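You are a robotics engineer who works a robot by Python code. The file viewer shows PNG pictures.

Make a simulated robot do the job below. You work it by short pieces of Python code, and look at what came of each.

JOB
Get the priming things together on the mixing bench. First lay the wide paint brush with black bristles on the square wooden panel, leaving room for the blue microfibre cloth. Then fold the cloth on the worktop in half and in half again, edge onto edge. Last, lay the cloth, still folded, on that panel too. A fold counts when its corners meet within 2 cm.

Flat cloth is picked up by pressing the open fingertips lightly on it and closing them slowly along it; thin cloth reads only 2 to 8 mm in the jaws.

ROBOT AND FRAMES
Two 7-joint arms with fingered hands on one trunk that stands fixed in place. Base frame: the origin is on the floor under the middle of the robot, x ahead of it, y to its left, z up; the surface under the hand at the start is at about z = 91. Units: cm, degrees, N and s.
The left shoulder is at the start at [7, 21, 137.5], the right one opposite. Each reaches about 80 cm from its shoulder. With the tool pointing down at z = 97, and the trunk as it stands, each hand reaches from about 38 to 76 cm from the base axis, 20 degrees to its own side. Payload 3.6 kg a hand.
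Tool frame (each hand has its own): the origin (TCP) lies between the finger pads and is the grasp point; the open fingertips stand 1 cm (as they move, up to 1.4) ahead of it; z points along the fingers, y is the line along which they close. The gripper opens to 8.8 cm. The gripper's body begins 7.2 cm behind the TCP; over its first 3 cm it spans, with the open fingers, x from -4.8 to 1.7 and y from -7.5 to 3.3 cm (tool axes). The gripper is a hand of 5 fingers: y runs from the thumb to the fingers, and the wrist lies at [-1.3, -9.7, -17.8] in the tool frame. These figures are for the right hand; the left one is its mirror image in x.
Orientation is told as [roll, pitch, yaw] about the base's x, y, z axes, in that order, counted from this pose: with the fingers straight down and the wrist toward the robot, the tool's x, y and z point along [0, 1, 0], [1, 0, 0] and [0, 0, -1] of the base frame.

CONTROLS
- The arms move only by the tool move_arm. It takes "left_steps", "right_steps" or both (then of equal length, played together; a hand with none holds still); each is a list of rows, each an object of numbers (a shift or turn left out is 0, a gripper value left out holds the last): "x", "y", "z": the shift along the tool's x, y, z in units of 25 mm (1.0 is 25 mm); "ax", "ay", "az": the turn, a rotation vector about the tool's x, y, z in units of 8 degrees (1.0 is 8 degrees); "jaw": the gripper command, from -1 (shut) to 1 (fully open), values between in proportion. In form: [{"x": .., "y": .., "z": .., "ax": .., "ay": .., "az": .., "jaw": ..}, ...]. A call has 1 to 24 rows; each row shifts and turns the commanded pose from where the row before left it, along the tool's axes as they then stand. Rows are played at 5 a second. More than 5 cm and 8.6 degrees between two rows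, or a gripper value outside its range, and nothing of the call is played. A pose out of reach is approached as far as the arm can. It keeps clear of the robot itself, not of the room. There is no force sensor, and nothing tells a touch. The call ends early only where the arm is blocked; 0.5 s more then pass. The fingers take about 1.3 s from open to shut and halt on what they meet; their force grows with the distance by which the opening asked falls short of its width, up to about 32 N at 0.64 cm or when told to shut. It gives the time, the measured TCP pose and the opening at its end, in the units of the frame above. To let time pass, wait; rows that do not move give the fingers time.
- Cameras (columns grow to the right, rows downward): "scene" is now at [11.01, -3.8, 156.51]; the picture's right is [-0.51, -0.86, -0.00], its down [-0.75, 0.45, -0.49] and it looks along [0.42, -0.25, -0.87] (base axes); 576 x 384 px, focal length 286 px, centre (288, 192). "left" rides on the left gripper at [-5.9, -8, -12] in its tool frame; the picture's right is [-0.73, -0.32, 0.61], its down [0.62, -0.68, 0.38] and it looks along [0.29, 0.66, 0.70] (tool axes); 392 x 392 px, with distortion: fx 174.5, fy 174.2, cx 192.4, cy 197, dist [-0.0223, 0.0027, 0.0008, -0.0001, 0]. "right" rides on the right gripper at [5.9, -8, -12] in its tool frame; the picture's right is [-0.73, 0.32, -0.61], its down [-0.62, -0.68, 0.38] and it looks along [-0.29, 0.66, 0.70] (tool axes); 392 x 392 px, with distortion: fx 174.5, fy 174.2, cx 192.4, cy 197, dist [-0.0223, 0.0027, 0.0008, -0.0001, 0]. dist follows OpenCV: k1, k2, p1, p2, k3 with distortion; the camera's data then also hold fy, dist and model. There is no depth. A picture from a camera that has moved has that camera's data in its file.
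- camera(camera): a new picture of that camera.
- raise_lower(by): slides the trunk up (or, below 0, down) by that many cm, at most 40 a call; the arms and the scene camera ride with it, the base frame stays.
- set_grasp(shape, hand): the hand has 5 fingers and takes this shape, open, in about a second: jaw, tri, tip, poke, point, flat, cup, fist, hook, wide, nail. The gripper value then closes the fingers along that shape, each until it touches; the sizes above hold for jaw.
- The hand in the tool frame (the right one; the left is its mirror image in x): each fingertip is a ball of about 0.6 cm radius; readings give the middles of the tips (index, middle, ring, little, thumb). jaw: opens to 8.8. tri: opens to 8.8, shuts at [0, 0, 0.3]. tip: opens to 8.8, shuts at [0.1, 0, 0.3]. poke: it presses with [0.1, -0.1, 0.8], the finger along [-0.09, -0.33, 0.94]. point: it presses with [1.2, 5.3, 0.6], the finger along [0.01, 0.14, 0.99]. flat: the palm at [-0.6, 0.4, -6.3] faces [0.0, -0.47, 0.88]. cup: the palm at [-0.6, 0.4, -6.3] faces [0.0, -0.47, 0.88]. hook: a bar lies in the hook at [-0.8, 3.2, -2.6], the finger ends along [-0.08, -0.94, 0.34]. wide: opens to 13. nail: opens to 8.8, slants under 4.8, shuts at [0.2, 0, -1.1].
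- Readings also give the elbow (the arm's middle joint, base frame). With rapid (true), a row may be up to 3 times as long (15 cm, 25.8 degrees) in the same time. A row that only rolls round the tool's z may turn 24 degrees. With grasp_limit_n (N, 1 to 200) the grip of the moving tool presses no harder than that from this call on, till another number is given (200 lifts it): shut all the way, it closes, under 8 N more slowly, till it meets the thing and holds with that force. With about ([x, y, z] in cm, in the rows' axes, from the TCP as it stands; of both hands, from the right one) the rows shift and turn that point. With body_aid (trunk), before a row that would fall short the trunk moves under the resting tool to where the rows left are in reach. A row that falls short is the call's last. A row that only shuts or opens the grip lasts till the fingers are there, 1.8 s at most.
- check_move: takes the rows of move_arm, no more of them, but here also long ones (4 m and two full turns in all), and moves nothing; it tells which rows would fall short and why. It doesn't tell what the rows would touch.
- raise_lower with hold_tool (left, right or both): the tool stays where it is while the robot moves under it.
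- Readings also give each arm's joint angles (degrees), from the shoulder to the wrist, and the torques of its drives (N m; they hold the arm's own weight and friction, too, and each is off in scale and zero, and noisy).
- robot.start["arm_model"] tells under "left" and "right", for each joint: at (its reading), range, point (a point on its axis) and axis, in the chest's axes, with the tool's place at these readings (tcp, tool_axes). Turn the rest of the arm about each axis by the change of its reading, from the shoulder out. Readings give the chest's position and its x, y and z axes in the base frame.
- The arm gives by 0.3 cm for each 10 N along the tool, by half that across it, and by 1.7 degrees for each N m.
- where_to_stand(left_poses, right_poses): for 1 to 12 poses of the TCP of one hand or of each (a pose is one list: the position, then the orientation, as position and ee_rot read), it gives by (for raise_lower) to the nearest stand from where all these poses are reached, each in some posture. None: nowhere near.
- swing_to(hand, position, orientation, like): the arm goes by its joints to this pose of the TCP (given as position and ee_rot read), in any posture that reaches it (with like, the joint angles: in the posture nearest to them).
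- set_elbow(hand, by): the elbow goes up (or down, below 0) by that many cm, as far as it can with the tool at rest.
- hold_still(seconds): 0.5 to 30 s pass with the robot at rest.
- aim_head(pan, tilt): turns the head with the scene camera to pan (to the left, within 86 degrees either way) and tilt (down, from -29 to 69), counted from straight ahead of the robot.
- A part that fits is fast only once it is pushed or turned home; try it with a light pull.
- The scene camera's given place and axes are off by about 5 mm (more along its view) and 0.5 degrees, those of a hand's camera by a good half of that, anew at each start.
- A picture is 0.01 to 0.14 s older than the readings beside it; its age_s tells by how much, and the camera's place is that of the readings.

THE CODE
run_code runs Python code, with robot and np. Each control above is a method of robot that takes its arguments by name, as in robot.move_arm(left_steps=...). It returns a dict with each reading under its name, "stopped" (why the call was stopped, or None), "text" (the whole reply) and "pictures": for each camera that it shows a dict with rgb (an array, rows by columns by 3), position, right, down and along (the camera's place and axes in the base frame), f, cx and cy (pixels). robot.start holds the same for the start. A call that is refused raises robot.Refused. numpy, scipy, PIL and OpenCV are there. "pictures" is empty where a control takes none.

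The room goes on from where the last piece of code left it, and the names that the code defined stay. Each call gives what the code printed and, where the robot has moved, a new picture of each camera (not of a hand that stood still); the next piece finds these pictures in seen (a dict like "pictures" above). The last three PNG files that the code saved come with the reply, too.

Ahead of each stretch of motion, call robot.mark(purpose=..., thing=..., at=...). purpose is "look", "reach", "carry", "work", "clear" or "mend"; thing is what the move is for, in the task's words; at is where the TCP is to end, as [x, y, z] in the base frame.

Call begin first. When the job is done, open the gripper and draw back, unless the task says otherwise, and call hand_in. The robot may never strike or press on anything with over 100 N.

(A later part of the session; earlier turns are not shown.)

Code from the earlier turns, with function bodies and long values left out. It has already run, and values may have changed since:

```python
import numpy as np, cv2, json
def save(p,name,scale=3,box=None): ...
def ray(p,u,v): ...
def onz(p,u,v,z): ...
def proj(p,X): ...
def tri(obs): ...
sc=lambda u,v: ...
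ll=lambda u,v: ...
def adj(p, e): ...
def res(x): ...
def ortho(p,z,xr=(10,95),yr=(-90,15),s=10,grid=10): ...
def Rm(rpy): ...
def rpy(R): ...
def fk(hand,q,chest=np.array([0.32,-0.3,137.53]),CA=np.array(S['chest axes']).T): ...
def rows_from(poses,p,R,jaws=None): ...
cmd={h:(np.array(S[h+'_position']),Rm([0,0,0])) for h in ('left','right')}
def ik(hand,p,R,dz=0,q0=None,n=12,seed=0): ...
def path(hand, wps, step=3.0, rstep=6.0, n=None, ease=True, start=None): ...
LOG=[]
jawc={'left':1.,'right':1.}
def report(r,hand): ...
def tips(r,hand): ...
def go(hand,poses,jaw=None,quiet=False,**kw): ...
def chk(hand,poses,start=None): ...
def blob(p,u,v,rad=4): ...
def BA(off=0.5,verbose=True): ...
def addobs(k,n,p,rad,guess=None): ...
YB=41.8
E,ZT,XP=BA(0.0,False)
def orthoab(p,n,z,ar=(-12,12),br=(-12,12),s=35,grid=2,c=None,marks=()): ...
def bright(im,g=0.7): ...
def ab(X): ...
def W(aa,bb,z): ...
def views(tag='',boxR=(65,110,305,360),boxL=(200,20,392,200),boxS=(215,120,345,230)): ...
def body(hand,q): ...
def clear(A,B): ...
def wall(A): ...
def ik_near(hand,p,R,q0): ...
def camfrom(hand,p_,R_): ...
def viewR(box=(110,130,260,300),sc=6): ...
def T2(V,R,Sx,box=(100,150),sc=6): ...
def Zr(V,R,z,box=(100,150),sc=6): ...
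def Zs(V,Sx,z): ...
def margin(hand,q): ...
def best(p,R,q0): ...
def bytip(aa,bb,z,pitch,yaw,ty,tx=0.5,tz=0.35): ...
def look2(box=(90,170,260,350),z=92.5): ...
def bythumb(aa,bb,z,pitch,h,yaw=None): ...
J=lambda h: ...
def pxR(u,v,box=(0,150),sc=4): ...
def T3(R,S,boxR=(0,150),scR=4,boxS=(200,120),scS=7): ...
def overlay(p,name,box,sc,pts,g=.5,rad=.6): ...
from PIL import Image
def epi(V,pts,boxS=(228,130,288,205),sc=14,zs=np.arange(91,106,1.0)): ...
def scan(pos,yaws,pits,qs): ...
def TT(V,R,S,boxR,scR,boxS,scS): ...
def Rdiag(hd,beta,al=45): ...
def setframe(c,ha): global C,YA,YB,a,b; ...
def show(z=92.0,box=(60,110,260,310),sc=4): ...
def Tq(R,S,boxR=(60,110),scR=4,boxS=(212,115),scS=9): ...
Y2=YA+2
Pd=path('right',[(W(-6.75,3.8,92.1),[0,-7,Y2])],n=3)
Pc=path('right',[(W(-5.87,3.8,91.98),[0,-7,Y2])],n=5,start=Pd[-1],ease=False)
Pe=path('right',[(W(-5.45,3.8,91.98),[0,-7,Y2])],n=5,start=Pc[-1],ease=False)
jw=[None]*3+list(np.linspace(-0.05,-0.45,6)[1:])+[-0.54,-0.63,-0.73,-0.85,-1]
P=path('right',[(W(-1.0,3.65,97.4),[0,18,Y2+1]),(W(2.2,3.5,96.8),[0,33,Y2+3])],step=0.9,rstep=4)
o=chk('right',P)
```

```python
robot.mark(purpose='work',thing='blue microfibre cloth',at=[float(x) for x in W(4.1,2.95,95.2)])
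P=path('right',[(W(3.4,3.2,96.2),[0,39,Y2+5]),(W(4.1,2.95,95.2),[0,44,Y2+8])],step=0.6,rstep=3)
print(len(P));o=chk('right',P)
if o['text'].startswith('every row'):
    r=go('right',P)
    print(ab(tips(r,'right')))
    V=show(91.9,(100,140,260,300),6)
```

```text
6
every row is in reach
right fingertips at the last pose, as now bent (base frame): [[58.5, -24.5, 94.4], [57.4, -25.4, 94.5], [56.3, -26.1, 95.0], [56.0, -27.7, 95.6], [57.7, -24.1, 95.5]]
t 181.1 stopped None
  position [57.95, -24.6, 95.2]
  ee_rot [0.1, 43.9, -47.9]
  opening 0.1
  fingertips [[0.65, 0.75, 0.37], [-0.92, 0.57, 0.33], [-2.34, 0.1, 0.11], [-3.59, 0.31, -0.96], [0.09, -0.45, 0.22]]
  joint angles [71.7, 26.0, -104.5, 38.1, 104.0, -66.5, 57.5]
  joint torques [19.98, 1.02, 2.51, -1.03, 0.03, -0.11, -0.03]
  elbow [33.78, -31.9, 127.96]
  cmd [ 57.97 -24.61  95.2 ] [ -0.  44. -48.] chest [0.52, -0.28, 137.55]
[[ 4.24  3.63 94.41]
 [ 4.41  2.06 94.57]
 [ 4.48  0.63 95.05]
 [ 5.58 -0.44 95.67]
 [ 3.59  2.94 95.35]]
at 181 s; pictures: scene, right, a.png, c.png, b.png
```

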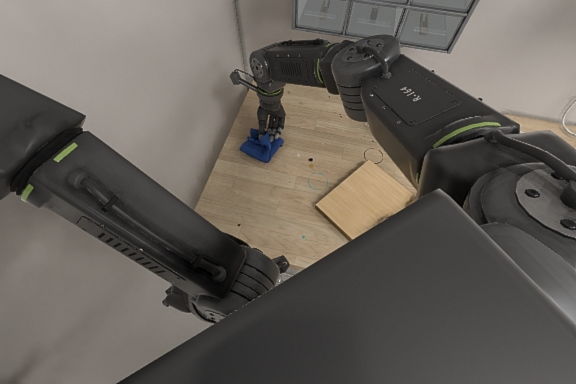

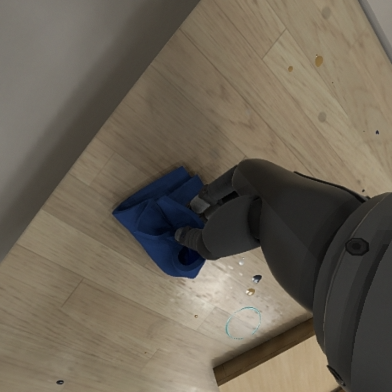

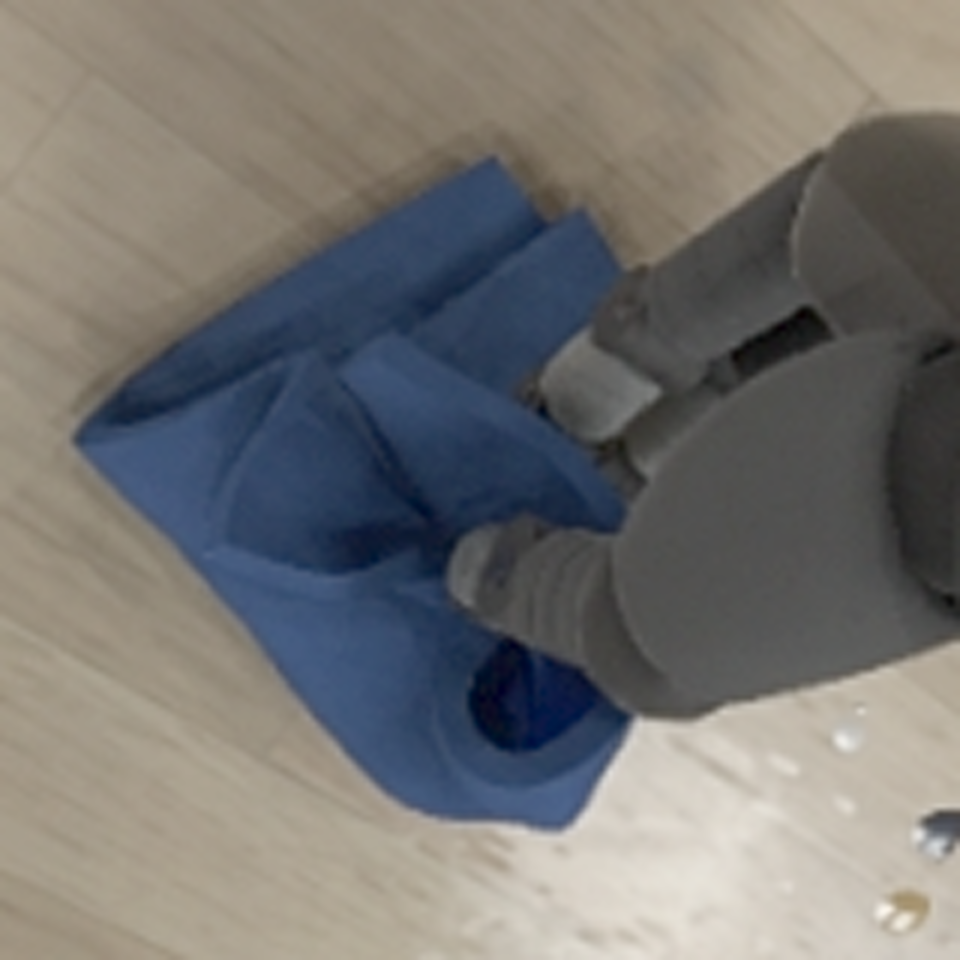

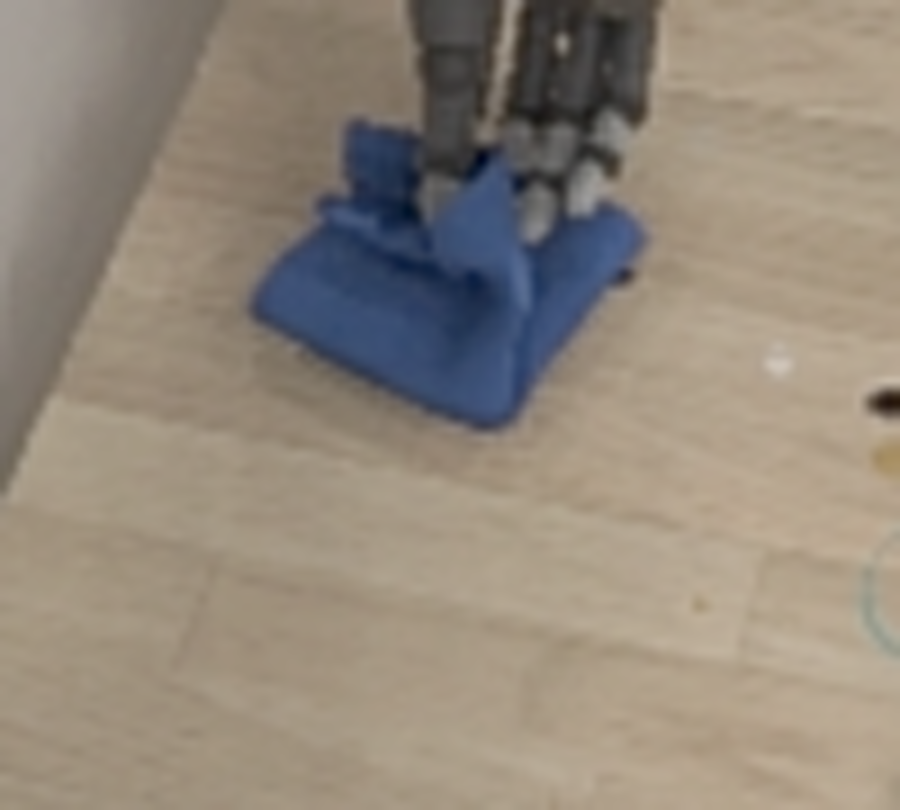

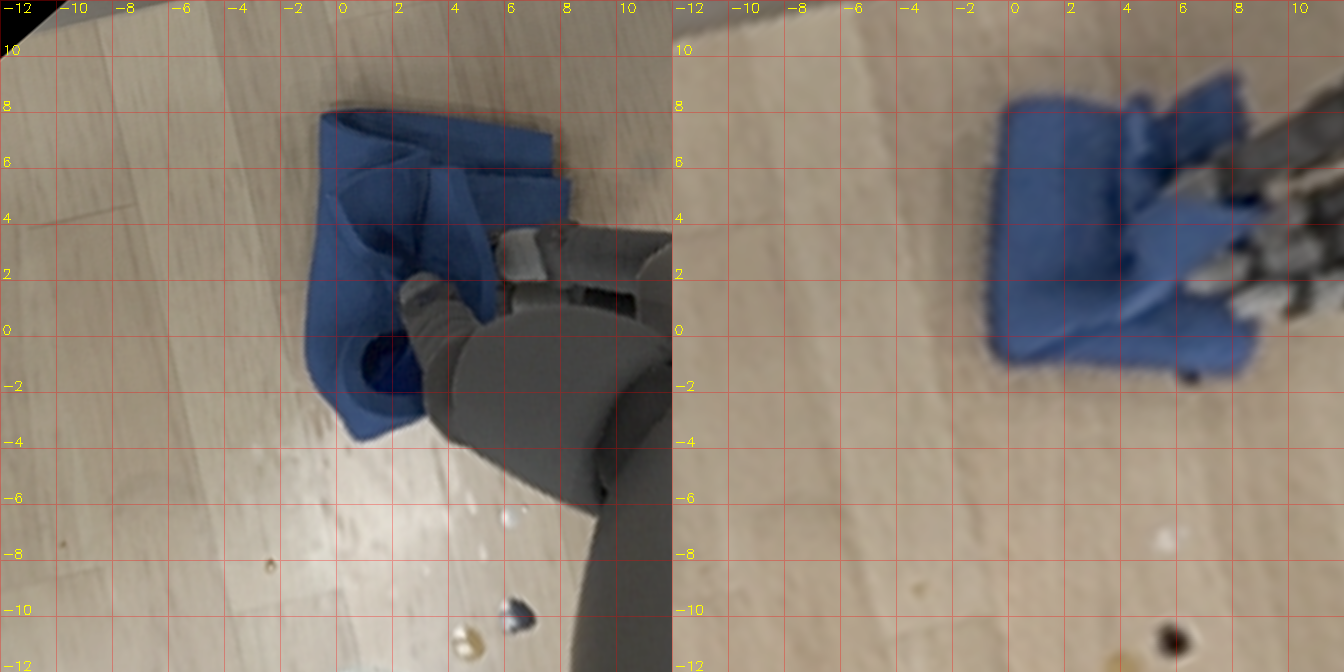

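```python
robot.mark(purpose='work',thing='blue microfibre cloth',at=[float(x) for x in W(5.05,2.95,95.1)])
P=path('right',[(W(5.05,2.95,95.1),[0,44,Y2+14])],n=4)
print(len(P));o=chk('right',P)
if o['text'].startswith('every row'):
    r=go('right',P)
    print(ab(tips(r,'right')))
    V=show(91.9,(100,140,260,300),6)
```

```text
4
every row is in reach
right fingertips at the last pose, as now bent (base frame): [[59.0, -25.0, 94.4], [58.0, -26.1, 94.5], [56.9, -27.0, 95.0], [56.7, -28.6, 95.6], [58.1, -24.9, 95.3]]
t 182.4 stopped None
  position [58.46, -25.41, 95.13]
  ee_rot [0.4, 43.8, -41.8]
  opening 0.03
  fingertips [[0.55, 0.76, 0.43], [-0.92, 0.57, 0.33], [-2.29, 0.03, 0.09], [-3.59, 0.31, -0.96], [0.09, -0.45, 0.22]]
  joint angles [70.4, 22.0, -102.9, 28.5, 104.7, -68.7, 46.3]
  joint torques [19.88, 0.2, 2.11, -1.79, -0.04, 0.03, -0.07]
  elbow [34.66, -29.88, 126.96]
  cmd [ 58.48 -25.42  95.1 ] [  0.  44. -42.] chest [0.53, -0.27, 137.55]
[[ 5.12  3.54 94.3 ]
 [ 5.46  2.11 94.49]
 [ 5.62  0.73 95.03]
 [ 6.87 -0.27 95.59]
 [ 4.55  2.89 95.28]]
at 183 s; pictures: scene, right, a.png, c.png, b.png
```

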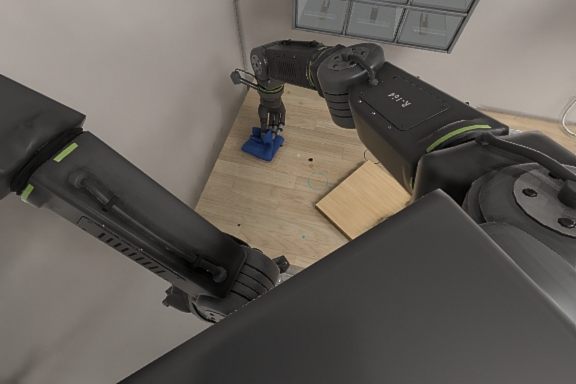

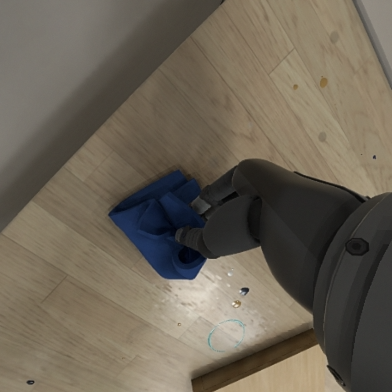

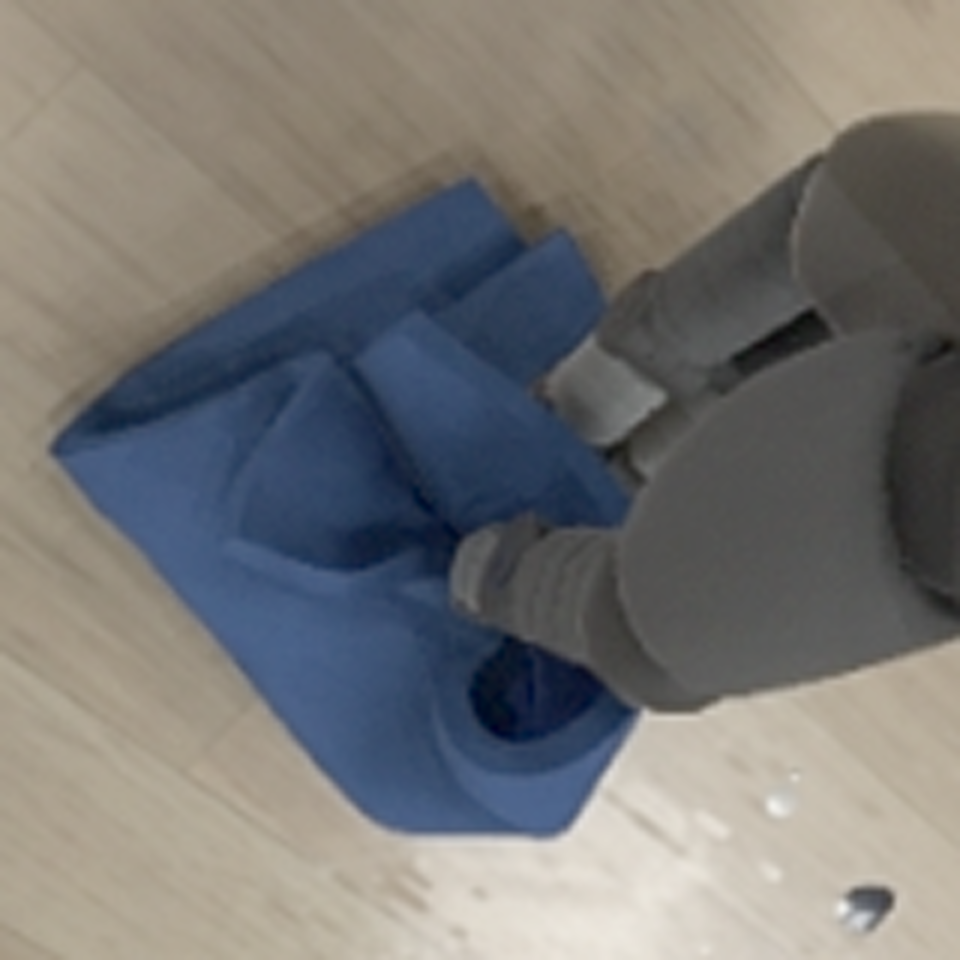

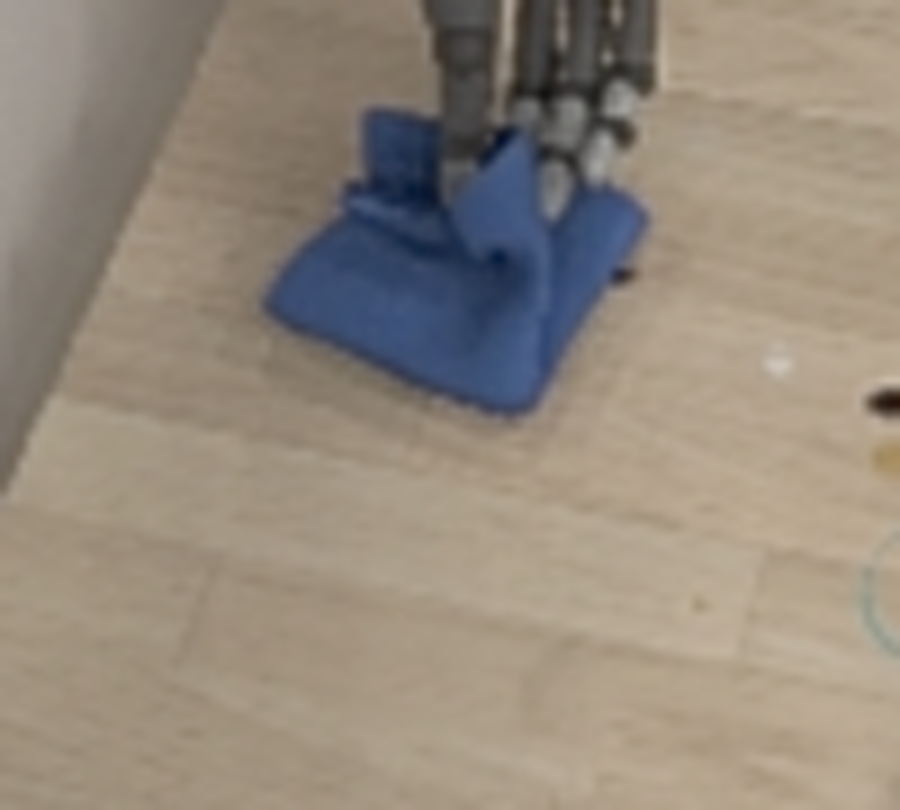

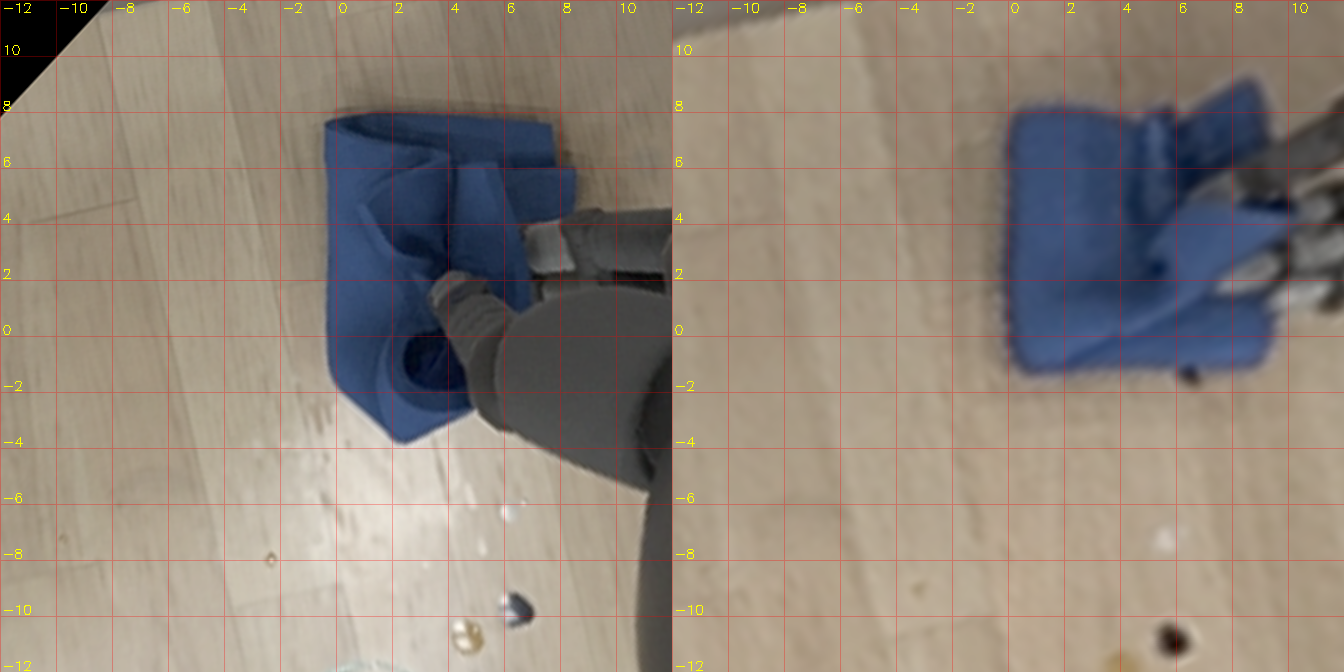

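```python
bx=(100,140)
for nm,R_,S_ in [('D',(225,548),(350,205)),('D2',(225,548),(347,190)),('A',(415,312),(372,108)),('A base',(358,365),(365,190)),('D hemfold',(325,355),(335,218)),('nose L',(50,450),(263,305)),('nose R',(390,830),(530,412)),('tube kink',(560,833),(545,310))]:
    print(nm,Tq(R_,S_,bx,6))
pr=adj(V['right'],E['right']);print('cam',ab(pr['position']))
for nm,uv,zs in [('C',(473,177),(91.55,91.7)),('B',(565,228),(92.1,92.6))]:
    print(nm,[ab(onz(pr,*pxR(*uv,bx,6),z)).tolist() for z in zs])
im=epi(V,[pxR(u,v,bx,6) for u,v in [(225,548),(415,312),(325,355),(490,800),(560,833)]],boxS=(236,120,292,168),sc=19)
Image.fromarray(im).save('b.png')
```

```text
D ([2.11, 5.64, 96.0], 0.19)
D2 ([2.3, 5.76, 96.5], 0.19)
A ([5.82, 6.86, 96.0], 0.09)
A base ([4.53, 6.49, 93.9], 0.09)
D hemfold ([3.85, 6.91, 93.0], 0.4)
nose L ([-0.17, 7.65, 92.6], 0.03)
nose R ([0.18, -1.41, 92.4], 0.15)
tube kink ([2.62, -1.28, 94.8], 0.4)
cam [  5.97   9.47 109.25]
C [[7.72, 7.52, 91.55], [7.71, 7.54, 91.7]]
B [[8.52, 6.04, 92.1], [8.44, 6.14, 92.6]]
0 origin [ 64.5  -22.75 109.25] dir [-0.365  0.098 -0.926]
1 origin [ 64.5  -22.75 109.25] dir [-0.166 -0.082 -0.983]
2 origin [ 64.5  -22.75 109.25] dir [-0.203  0.003 -0.979]
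3 origin [ 64.5  -22.75 109.25] dir [-0.573 -0.121 -0.81 ]
4 origin [ 64.5  -22.75 109.25] dir [-0.596 -0.178 -0.783]
at 183 s; pictures: b.png
```

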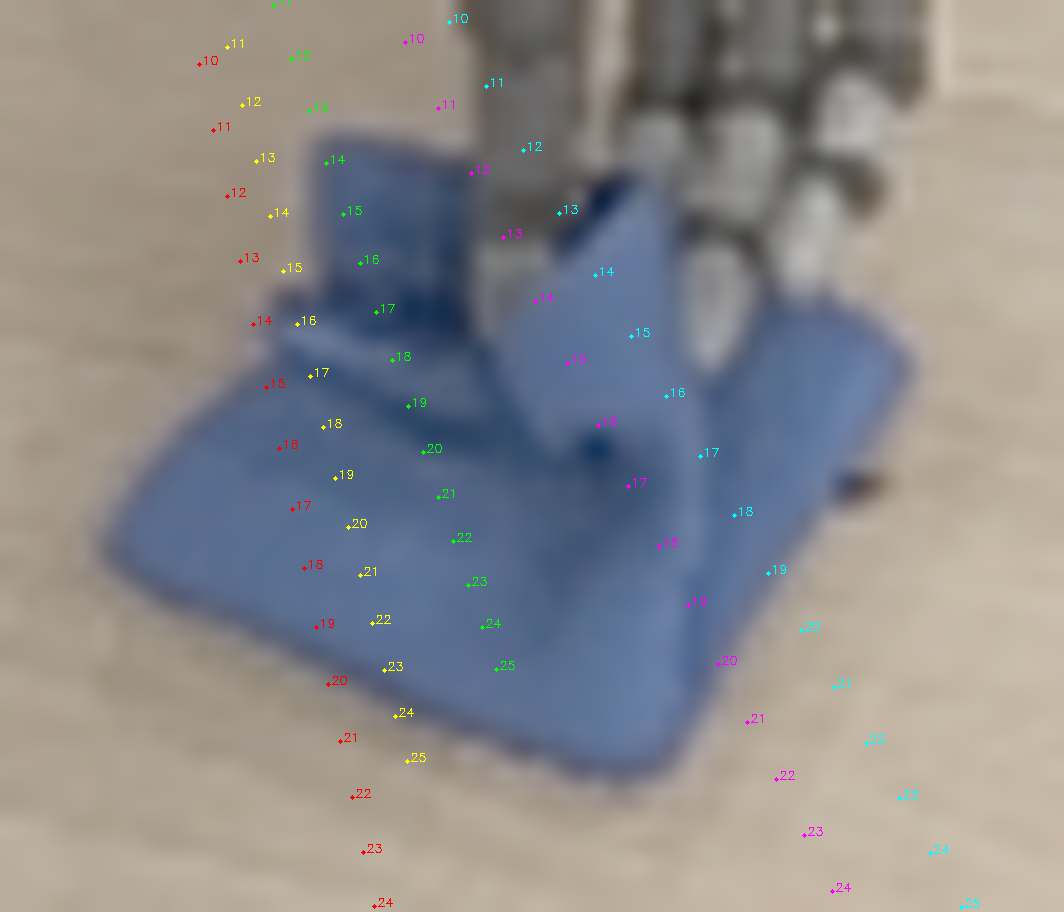

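```python
robot.mark(purpose='work',thing='blue microfibre cloth',at=[float(x) for x in W(5.35,3.5,95.15)])
P0=path('right',[(W(5.35,3.5,95.15),[0,44,Y2+14])],n=3)
P1=path('right',[(W(5.45,3.5,95.35),[0,44,Y2+14])],n=4,ease=False,start=P0[-1])
P2=path('right',[(W(7.6,3.7,95.25),[0,38,Y2+14]),(W(10.2,3.9,95.5),[0,30,Y2+16]),(W(11.3,3.8,98.2),[0,22,Y2+22])],step=0.8,rstep=4,start=P1[-1])
print(len(P2));o=chk('right',P0+P1+P2)
if o['text'].startswith('every row'):
    r=go('right',P0,quiet=True)
    robot.mark(purpose='clear',thing='blue microfibre cloth',at=[float(x) for x in P2[-1][0]])
    r=go('right',P1+P2,jaw=[-0.85,-0.72,-0.58,-0.45]+[None]*len(P2))
    print(ab(tips(r,'right')))
    V=show(92.5,(40,170,240,370),5)
```

```text
13
every row is in reach
right fingertips at the last pose, as now bent (base frame): [[63.2, -30.0, 97.6], [62.3, -31.1, 97.8], [61.1, -32.0, 98.2], [61.0, -33.5, 99.1], [62.0, -29.7, 98.3]]
t 188.4 stopped None
  position [62.45, -30.06, 98.38]
  ee_rot [0.1, 22.2, -34.0]
  opening 2.49
  fingertips [[0.47, 1.84, 0.27], [-0.99, 1.81, 0.33], [-2.33, 1.73, 0.07], [-3.67, 1.97, -1.0], [0.09, -1.84, 0.2]]
  joint angles [80.6, 31.8, -114.7, 51.2, 88.4, -53.4, 59.8]
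  joint torques [20.33, 0.44, 3.28, -2.0, -0.09, 0.03, -0.08]
  elbow [33.76, -35.01, 131.75]
  cmd [ 62.51 -30.27  98.2 ] [  0.  22. -34.] chest [0.29, -0.3, 137.5]
[[12.36  4.94 97.44]
 [12.91  3.59 97.39]
 [13.48  2.37 97.66]
 [14.59  1.4  98.56]
 [ 9.43  3.22 98.89]]
at 188 s; pictures: scene, right, a.png, c.png, b.png
```

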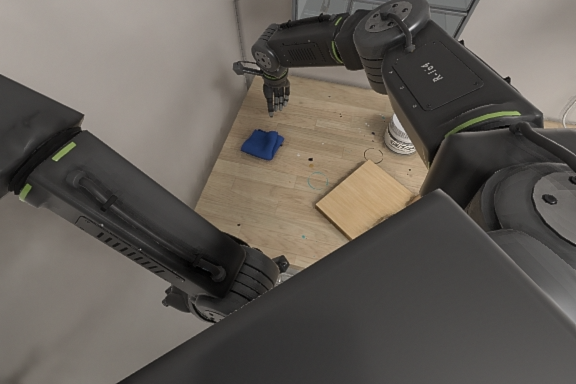

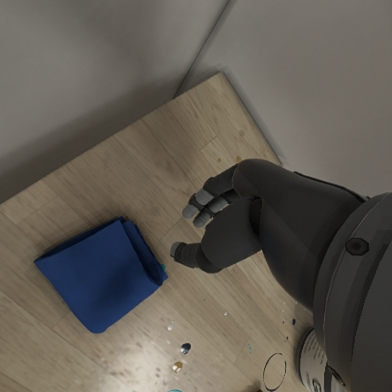

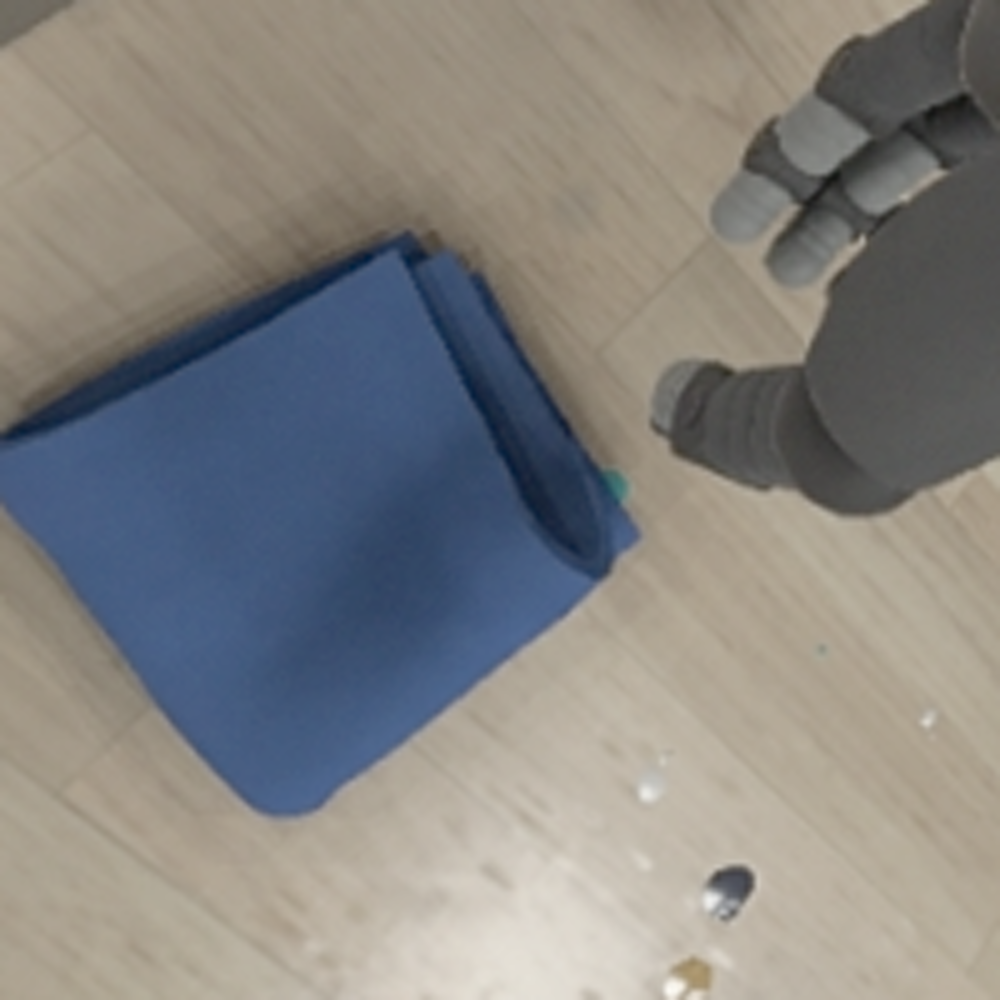

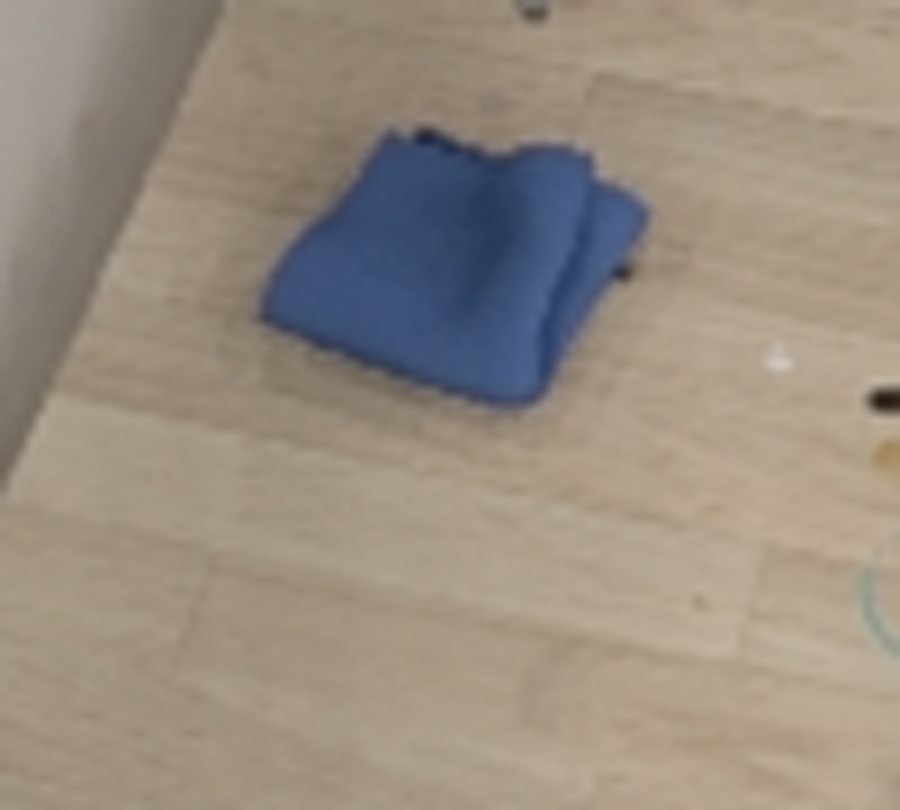

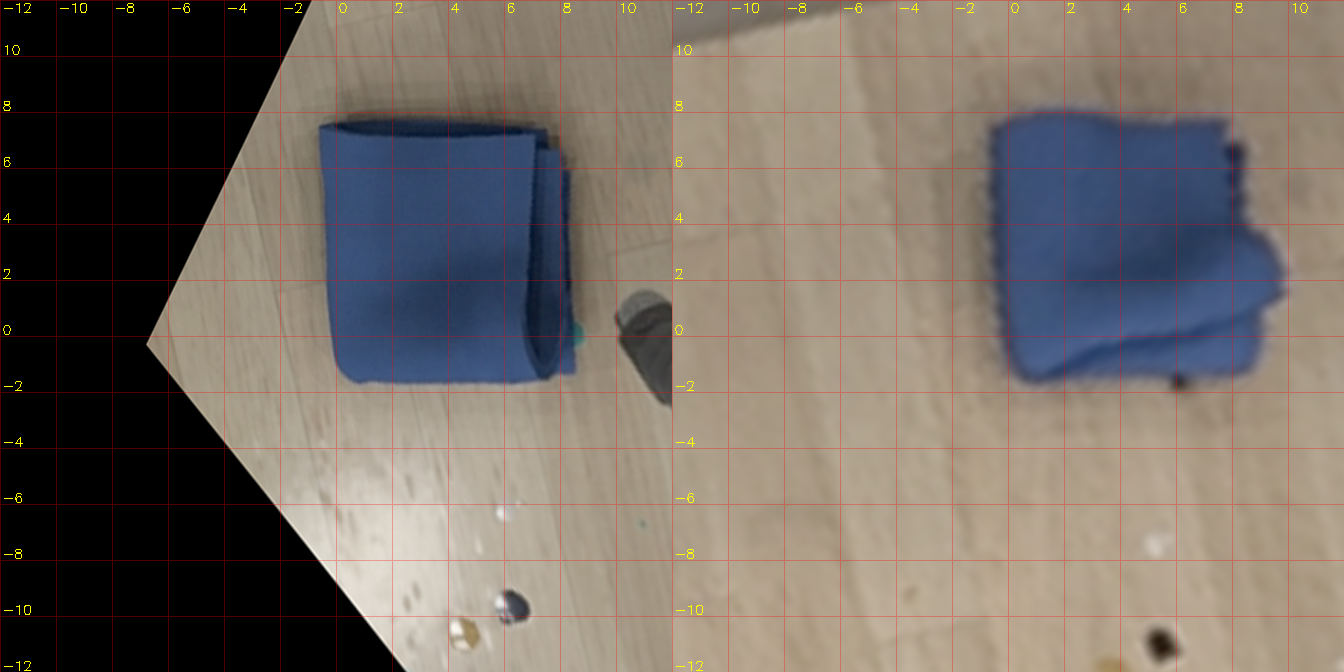

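```python
bx=(40,170);pr=adj(V['right'],E['right']);print('cam',ab(pr['position']))
Vfold=V
print('D',Tq((393,248),(388,131),bx,5),'A',Tq((443,252),(425,128),bx,5))
print('upper crease end',Tq((600,578),(592,160),bx,5),'lower crease end',Tq((639,540),(650,213),bx,5))
print('nose L',Tq((-8,442),(263,315),bx,5),'nose R',Tq((280,815),(530,405),bx,5))
for nm,uv,zs in [('C',(409,231),(91.55,)),('B',(479,274),(92.05,92.4)),('A',(443,252),(92.6,93)),('D',(393,248),(93.1,93.6))]:
    print(nm,[ab(onz(pr,*pxR(*uv,bx,5),z)).tolist() for z in zs])
save(bright(V['right']['rgb'],.42),'a.png',12,(105,208,178,295))
im=epi(V,[pxR(u,v,bx,5) for u,v in [(393,248),(443,252),(600,578),(530,520),(600,530)]],boxS=(236,120,292,168),sc=19)
Image.fromarray(im).save('b.png')
```

```text
cam [  6.17   8.11 112.51]
D ([7.03, 7.28, 93.4], 0.03) A ([7.91, 6.62, 93.0], 0.14)
upper crease end ([7.19, -0.01, 95.7], 0.07) lower crease end ([8.45, -1.39, 92.6], 0.05)
nose L ([-0.28, 7.48, 92.3], 0.0) nose R ([0.32, -1.38, 92.5], 0.12)
C [[7.56, 7.35, 91.55]]
B [[8.34, 5.79, 92.05], [8.31, 5.83, 92.4]]
A [[7.87, 6.65, 92.6], [7.83, 6.68, 93.0]]
D [[7.03, 7.25, 93.1], [7.0, 7.27, 93.6]]
0 origin [ 63.45 -23.64 112.51] dir [-0.014 -0.06  -0.998]
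1 origin [ 63.45 -23.64 112.51] dir [-0.017 -0.11  -0.994]
2 origin [ 63.45 -23.64 112.51] dir [-0.339 -0.273 -0.9  ]
3 origin [ 63.45 -23.64 112.51] dir [-0.286 -0.207 -0.936]
4 origin [ 63.45 -23.64 112.51] dir [-0.297 -0.275 -0.915]
at 188 s; pictures: a.png, b.png
```

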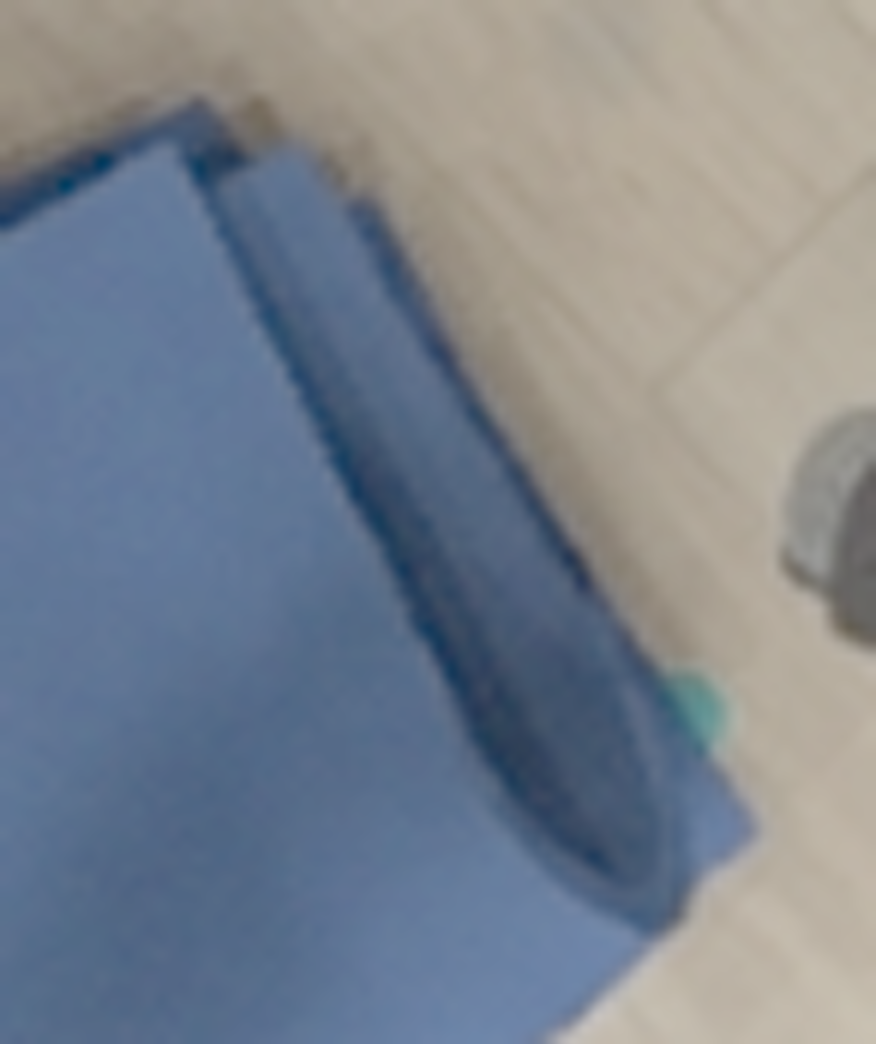

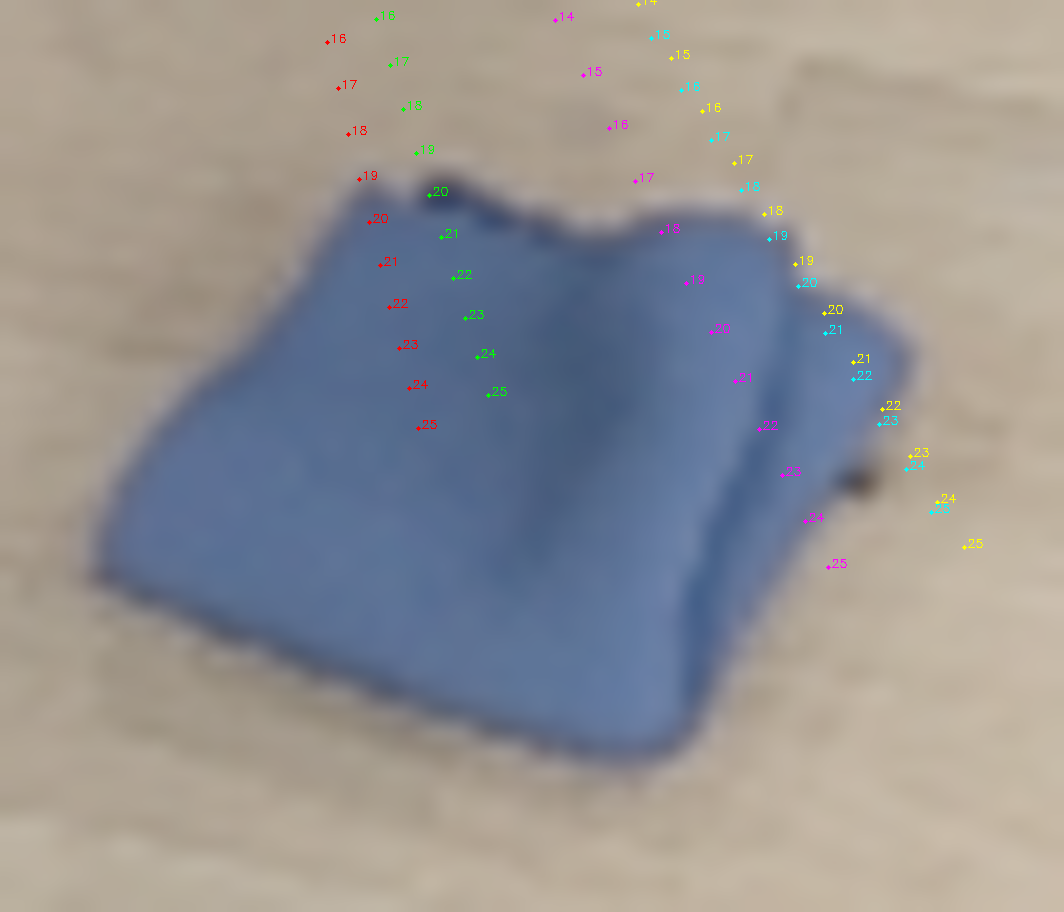

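```python
YC=YB+180
q0=np.array(r['right_joint angles'])
hov=bytip(6.2,2.2,99.0,40,YC,3.4)
like=np.array([75,28,-110,50,85,-60,-145.])
e=best(hov[0],hov[1],like);print(hov[0].round(1),e)
q1=e[2]
for s in np.linspace(0,1,9):
    P_,R_,Js=fk('right',q0+(q1-q0)*s)
    cam=P_+R_@np.array([5.9,-8,-12]);tp=[P_+R_@np.array(v) for v in ([0.5,2.4,0.9],[-2.3,2.4,0.6],[0,-2.4,0.9])]
    print(round(s,2),ab(P_),np.round(rpy(R_)),'low %.1f'%min(t[2] for t in tp),'cam wall %.0f cab %.0f z %.0f'%(0.7*cam[0]+.71*cam[1],.69*cam[0]-.72*cam[1],cam[2]))
for nm,(p,R) in [('grasp',bytip(5,0.3,91.8,45,YC,1.1)),('edge',(np.array([40,-35,96.]),Rm([0,45,195]))),('panel',(np.array([29,-38.5,94.8]),Rm([0,45,191]))),('out',(np.array([26,-39,97]),Rm([0,18,191]))),('look',(np.array([30,-38,103]),Rm([0,30,180])))]:
    print(nm,best(p,R,like))
```

```text
[ 60.2 -25.1 101.5] (np.float64(1.21), 0, array([  85.,   39., -114.,   76.,   90.,  -60., -172.]), array([ 32., -38., 134.]))
0.0 [10.87  3.86 98.65] [  0.  22. -34.] low 96.9 cam wall 28 cab 60 z 113
0.12 [10.04  2.07 98.72] [-7. 25. -7.] low 96.8 cam wall 25 cab 57 z 112
0.25 [ 9.94  0.69 99.  ] [-12.  30.  21.] low 97.0 cam wall 21 cab 55 z 112
0.38 [1.026e+01 4.000e-02 9.942e+01] [-13.  35.  50.] low 97.2 cam wall 18 cab 55 z 113
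0.5 [10.53  0.24 99.86] [-11.  40.  81.] low 97.6 cam wall 15 cab 57 z 113
0.62 [ 10.33   1.14 100.27] [ -7.  43. 114.] low 97.9 cam wall 14 cab 59 z 114
0.75 [  9.33   2.4  100.61] [ -2.  43. 148.] low 98.3 cam wall 15 cab 62 z 115
0.88 [  7.44   3.55 100.88] [   1.   42. -179.] low 98.6 cam wall 17 cab 64 z 115
1.0 [  4.83   4.13 101.13] [   3.   40. -148.] low 98.9 cam wall 21 cab 64 z 116
grasp (np.float64(0.33), 0, array([  80.,   40., -125.,   76.,   90.,  -40., -172.]), array([ 32., -39., 132.]))
edge (np.float64(0.0), 26, array([  64.,   76., -105.,  113.,   60.,  -50., -146.]), array([ 16., -50., 133.]))
panel (np.float64(0.0), 20, array([  47.,   91., -102.,  124.,   44.,  -40., -137.]), array([  8., -52., 136.]))
out (np.float64(0.0), 9, array([  64.,   86., -108.,  121.,   73.,  -72., -151.]), array([ 11., -51., 135.]))
look (np.float64(0.0), 11, array([  58.,   93.,  -91.,  129.,   74.,  -70., -140.]), array([  8., -52., 137.]))
at 188 s; pictures: none, as the robot has not moved
```

```python
for YC in (194,198,202):
    print(YC,[ (lambda e:(float(e[0]),e[1],int(e[2][6])))(best(*bytip(aa,bb,z,pit,YC,h),like)) for aa,bb,z,pit,h in [(6.2,2.2,98.5,40,3.4),(6.3,0.6,95.6,40,3.4),(5.5,-2.4,91.8,45,3.4),(5,0.3,91.8,45,1.1),(5,0.3,91.8,52,1.1)]])
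YC=198
hov=bytip(6.2,2.2,98.6,42,YC,3.3)
e=best(hov[0],hov[1],like);q1=e[2];print(e)
for s in np.linspace(0,1,9):
    P_,R_,Js=fk('right',q0+(q1-q0)*s)
    cam=P_+R_@np.array([5.9,-8,-12]);tp=[P_+R_@np.array(v) for v in ([0.5,1.9,0.3],[-2.3,1.9,0.1],[0,-1.9,0.2])]
    print(round(s,2),ab(P_),np.round(rpy(R_)),'tips',[ab(t).round(1).tolist() for t in tp],'cam wall %.0f cab %.0f z %.0f'%(0.7*cam[0]+.71*cam[1],.69*cam[0]-.72*cam[1],cam[2]))
```

```text
194 [(0.0, 12, -160), (0.0, 12, -160), (0.0, 19, -153), (0.0, 20, -152), (0.0, 27, -145)]
198 [(0.0, 8, -164), (0.0, 8, -164), (0.0, 14, -158), (0.0, 15, -157), (0.0, 22, -150)]
202 [(0.0, 4, -168), (0.0, 4, -168), (0.0, 10, -162), (0.0, 10, -162), (0.0, 16, -156)]
(np.float64(0.0), 9, array([  82.,   40., -108.,   73.,   89.,  -61., -163.]), array([ 32., -39., 133.]))
0.0 [10.87  3.86 98.65] [  0.  22. -34.] tips [[12.2, 5.0, 97.7], [13.4, 2.5, 97.8], [9.2, 3.1, 99.2]] cam wall 28 cab 60 z 113
0.12 [10.11  2.13 98.7 ] [-6. 25. -9.] tips [[10.8, 3.6, 97.6], [13.0, 2.0, 98.0], [9.0, 0.7, 99.3]] cam wall 25 cab 57 z 112
0.25 [10.04  0.79 98.96] [-11.  29.  18.] tips [[10.0, 2.3, 97.7], [12.7, 2.0, 98.3], [9.6, -0.9, 99.7]] cam wall 22 cab 55 z 112
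0.38 [10.38  0.11 99.36] [-12.  34.  45.] tips [[9.6, 1.3, 98.0], [12.2, 2.4, 98.6], [10.8, -1.5, 100.3]] cam wall 18 cab 55 z 113
0.5 [10.77  0.22 99.82] [-11.  38.  75.] tips [[9.6, 0.8, 98.3], [11.3, 3.0, 98.9], [11.9, -0.9, 100.8]] cam wall 15 cab 57 z 113
0.62 [ 10.83   1.04 100.3 ] [ -9.  41. 105.] tips [[9.6, 1.0, 98.8], [10.0, 3.7, 99.2], [12.3, 0.6, 101.4]] cam wall 14 cab 59 z 114
0.75 [ 10.23   2.3  100.77] [ -5.  42. 136.] tips [[9.2, 1.6, 99.2], [8.2, 4.2, 99.6], [11.7, 2.7, 101.9]] cam wall 14 cab 62 z 115
0.88 [  8.85   3.62 101.22] [ -2.  43. 167.] tips [[8.4, 2.4, 99.7], [6.2, 4.3, 99.9], [9.9, 4.7, 102.4]] cam wall 16 cab 64 z 115
1.0 [  6.74   4.59 101.69] [   0.   42. -162.] tips [[6.9, 3.3, 100.2], [4.2, 3.9, 100.3], [7.1, 6.1, 102.8]] cam wall 19 cab 65 z 116
at 188 s; pictures: none, as the robot has not moved
```

```python
YC=198
hov=bytip(6.2,2.1,97.9,43,YC,3.3)
e=best(hov[0],hov[1],like)
robot.mark(purpose='reach',thing='blue microfibre cloth',at=[float(x) for x in hov[0]])
r=robot.swing_to(hand='right',position=[float(x) for x in hov[0]],orientation=[float(x) for x in rpy(hov[1])],like=[float(x) for x in e[2]])
print(r['stopped']);cmd['right']=hov;report(r,'right');LOG.append(('right',jawc['right'],hov,r))
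print(ab(tips(r,'right')))
V=show(92.5,(90,130,290,330),5)
```

```text
None
t 192.0 stopped None
  position [60.21, -25.71, 100.48]
  ee_rot [0.3, 42.7, -161.8]
  opening 2.49
  fingertips [[0.47, 1.84, 0.27], [-0.99, 1.81, 0.33], [-2.33, 1.73, 0.07], [-3.67, 1.97, -1.0], [0.09, -1.84, 0.2]]
  joint angles [78.6, 41.1, -104.1, 75.1, 84.6, -61.4, -161.4]
  joint torques [18.65, 0.71, 4.51, 0.03, -0.09, -0.05, 0.02]
  elbow [31.03, -38.81, 131.72]
  cmd [ 60.28 -25.7  100.41] [   0.   43. -162.] chest [0.29, -0.29, 137.5]
[[  6.39   3.02  99.04]
 [  4.99   3.43  99.01]
 [  3.66   3.64  99.25]
 [  2.14   3.09  99.86]
 [  6.66   5.69 101.58]]
at 192 s; pictures: scene, right, a.png, c.png, b.png
```

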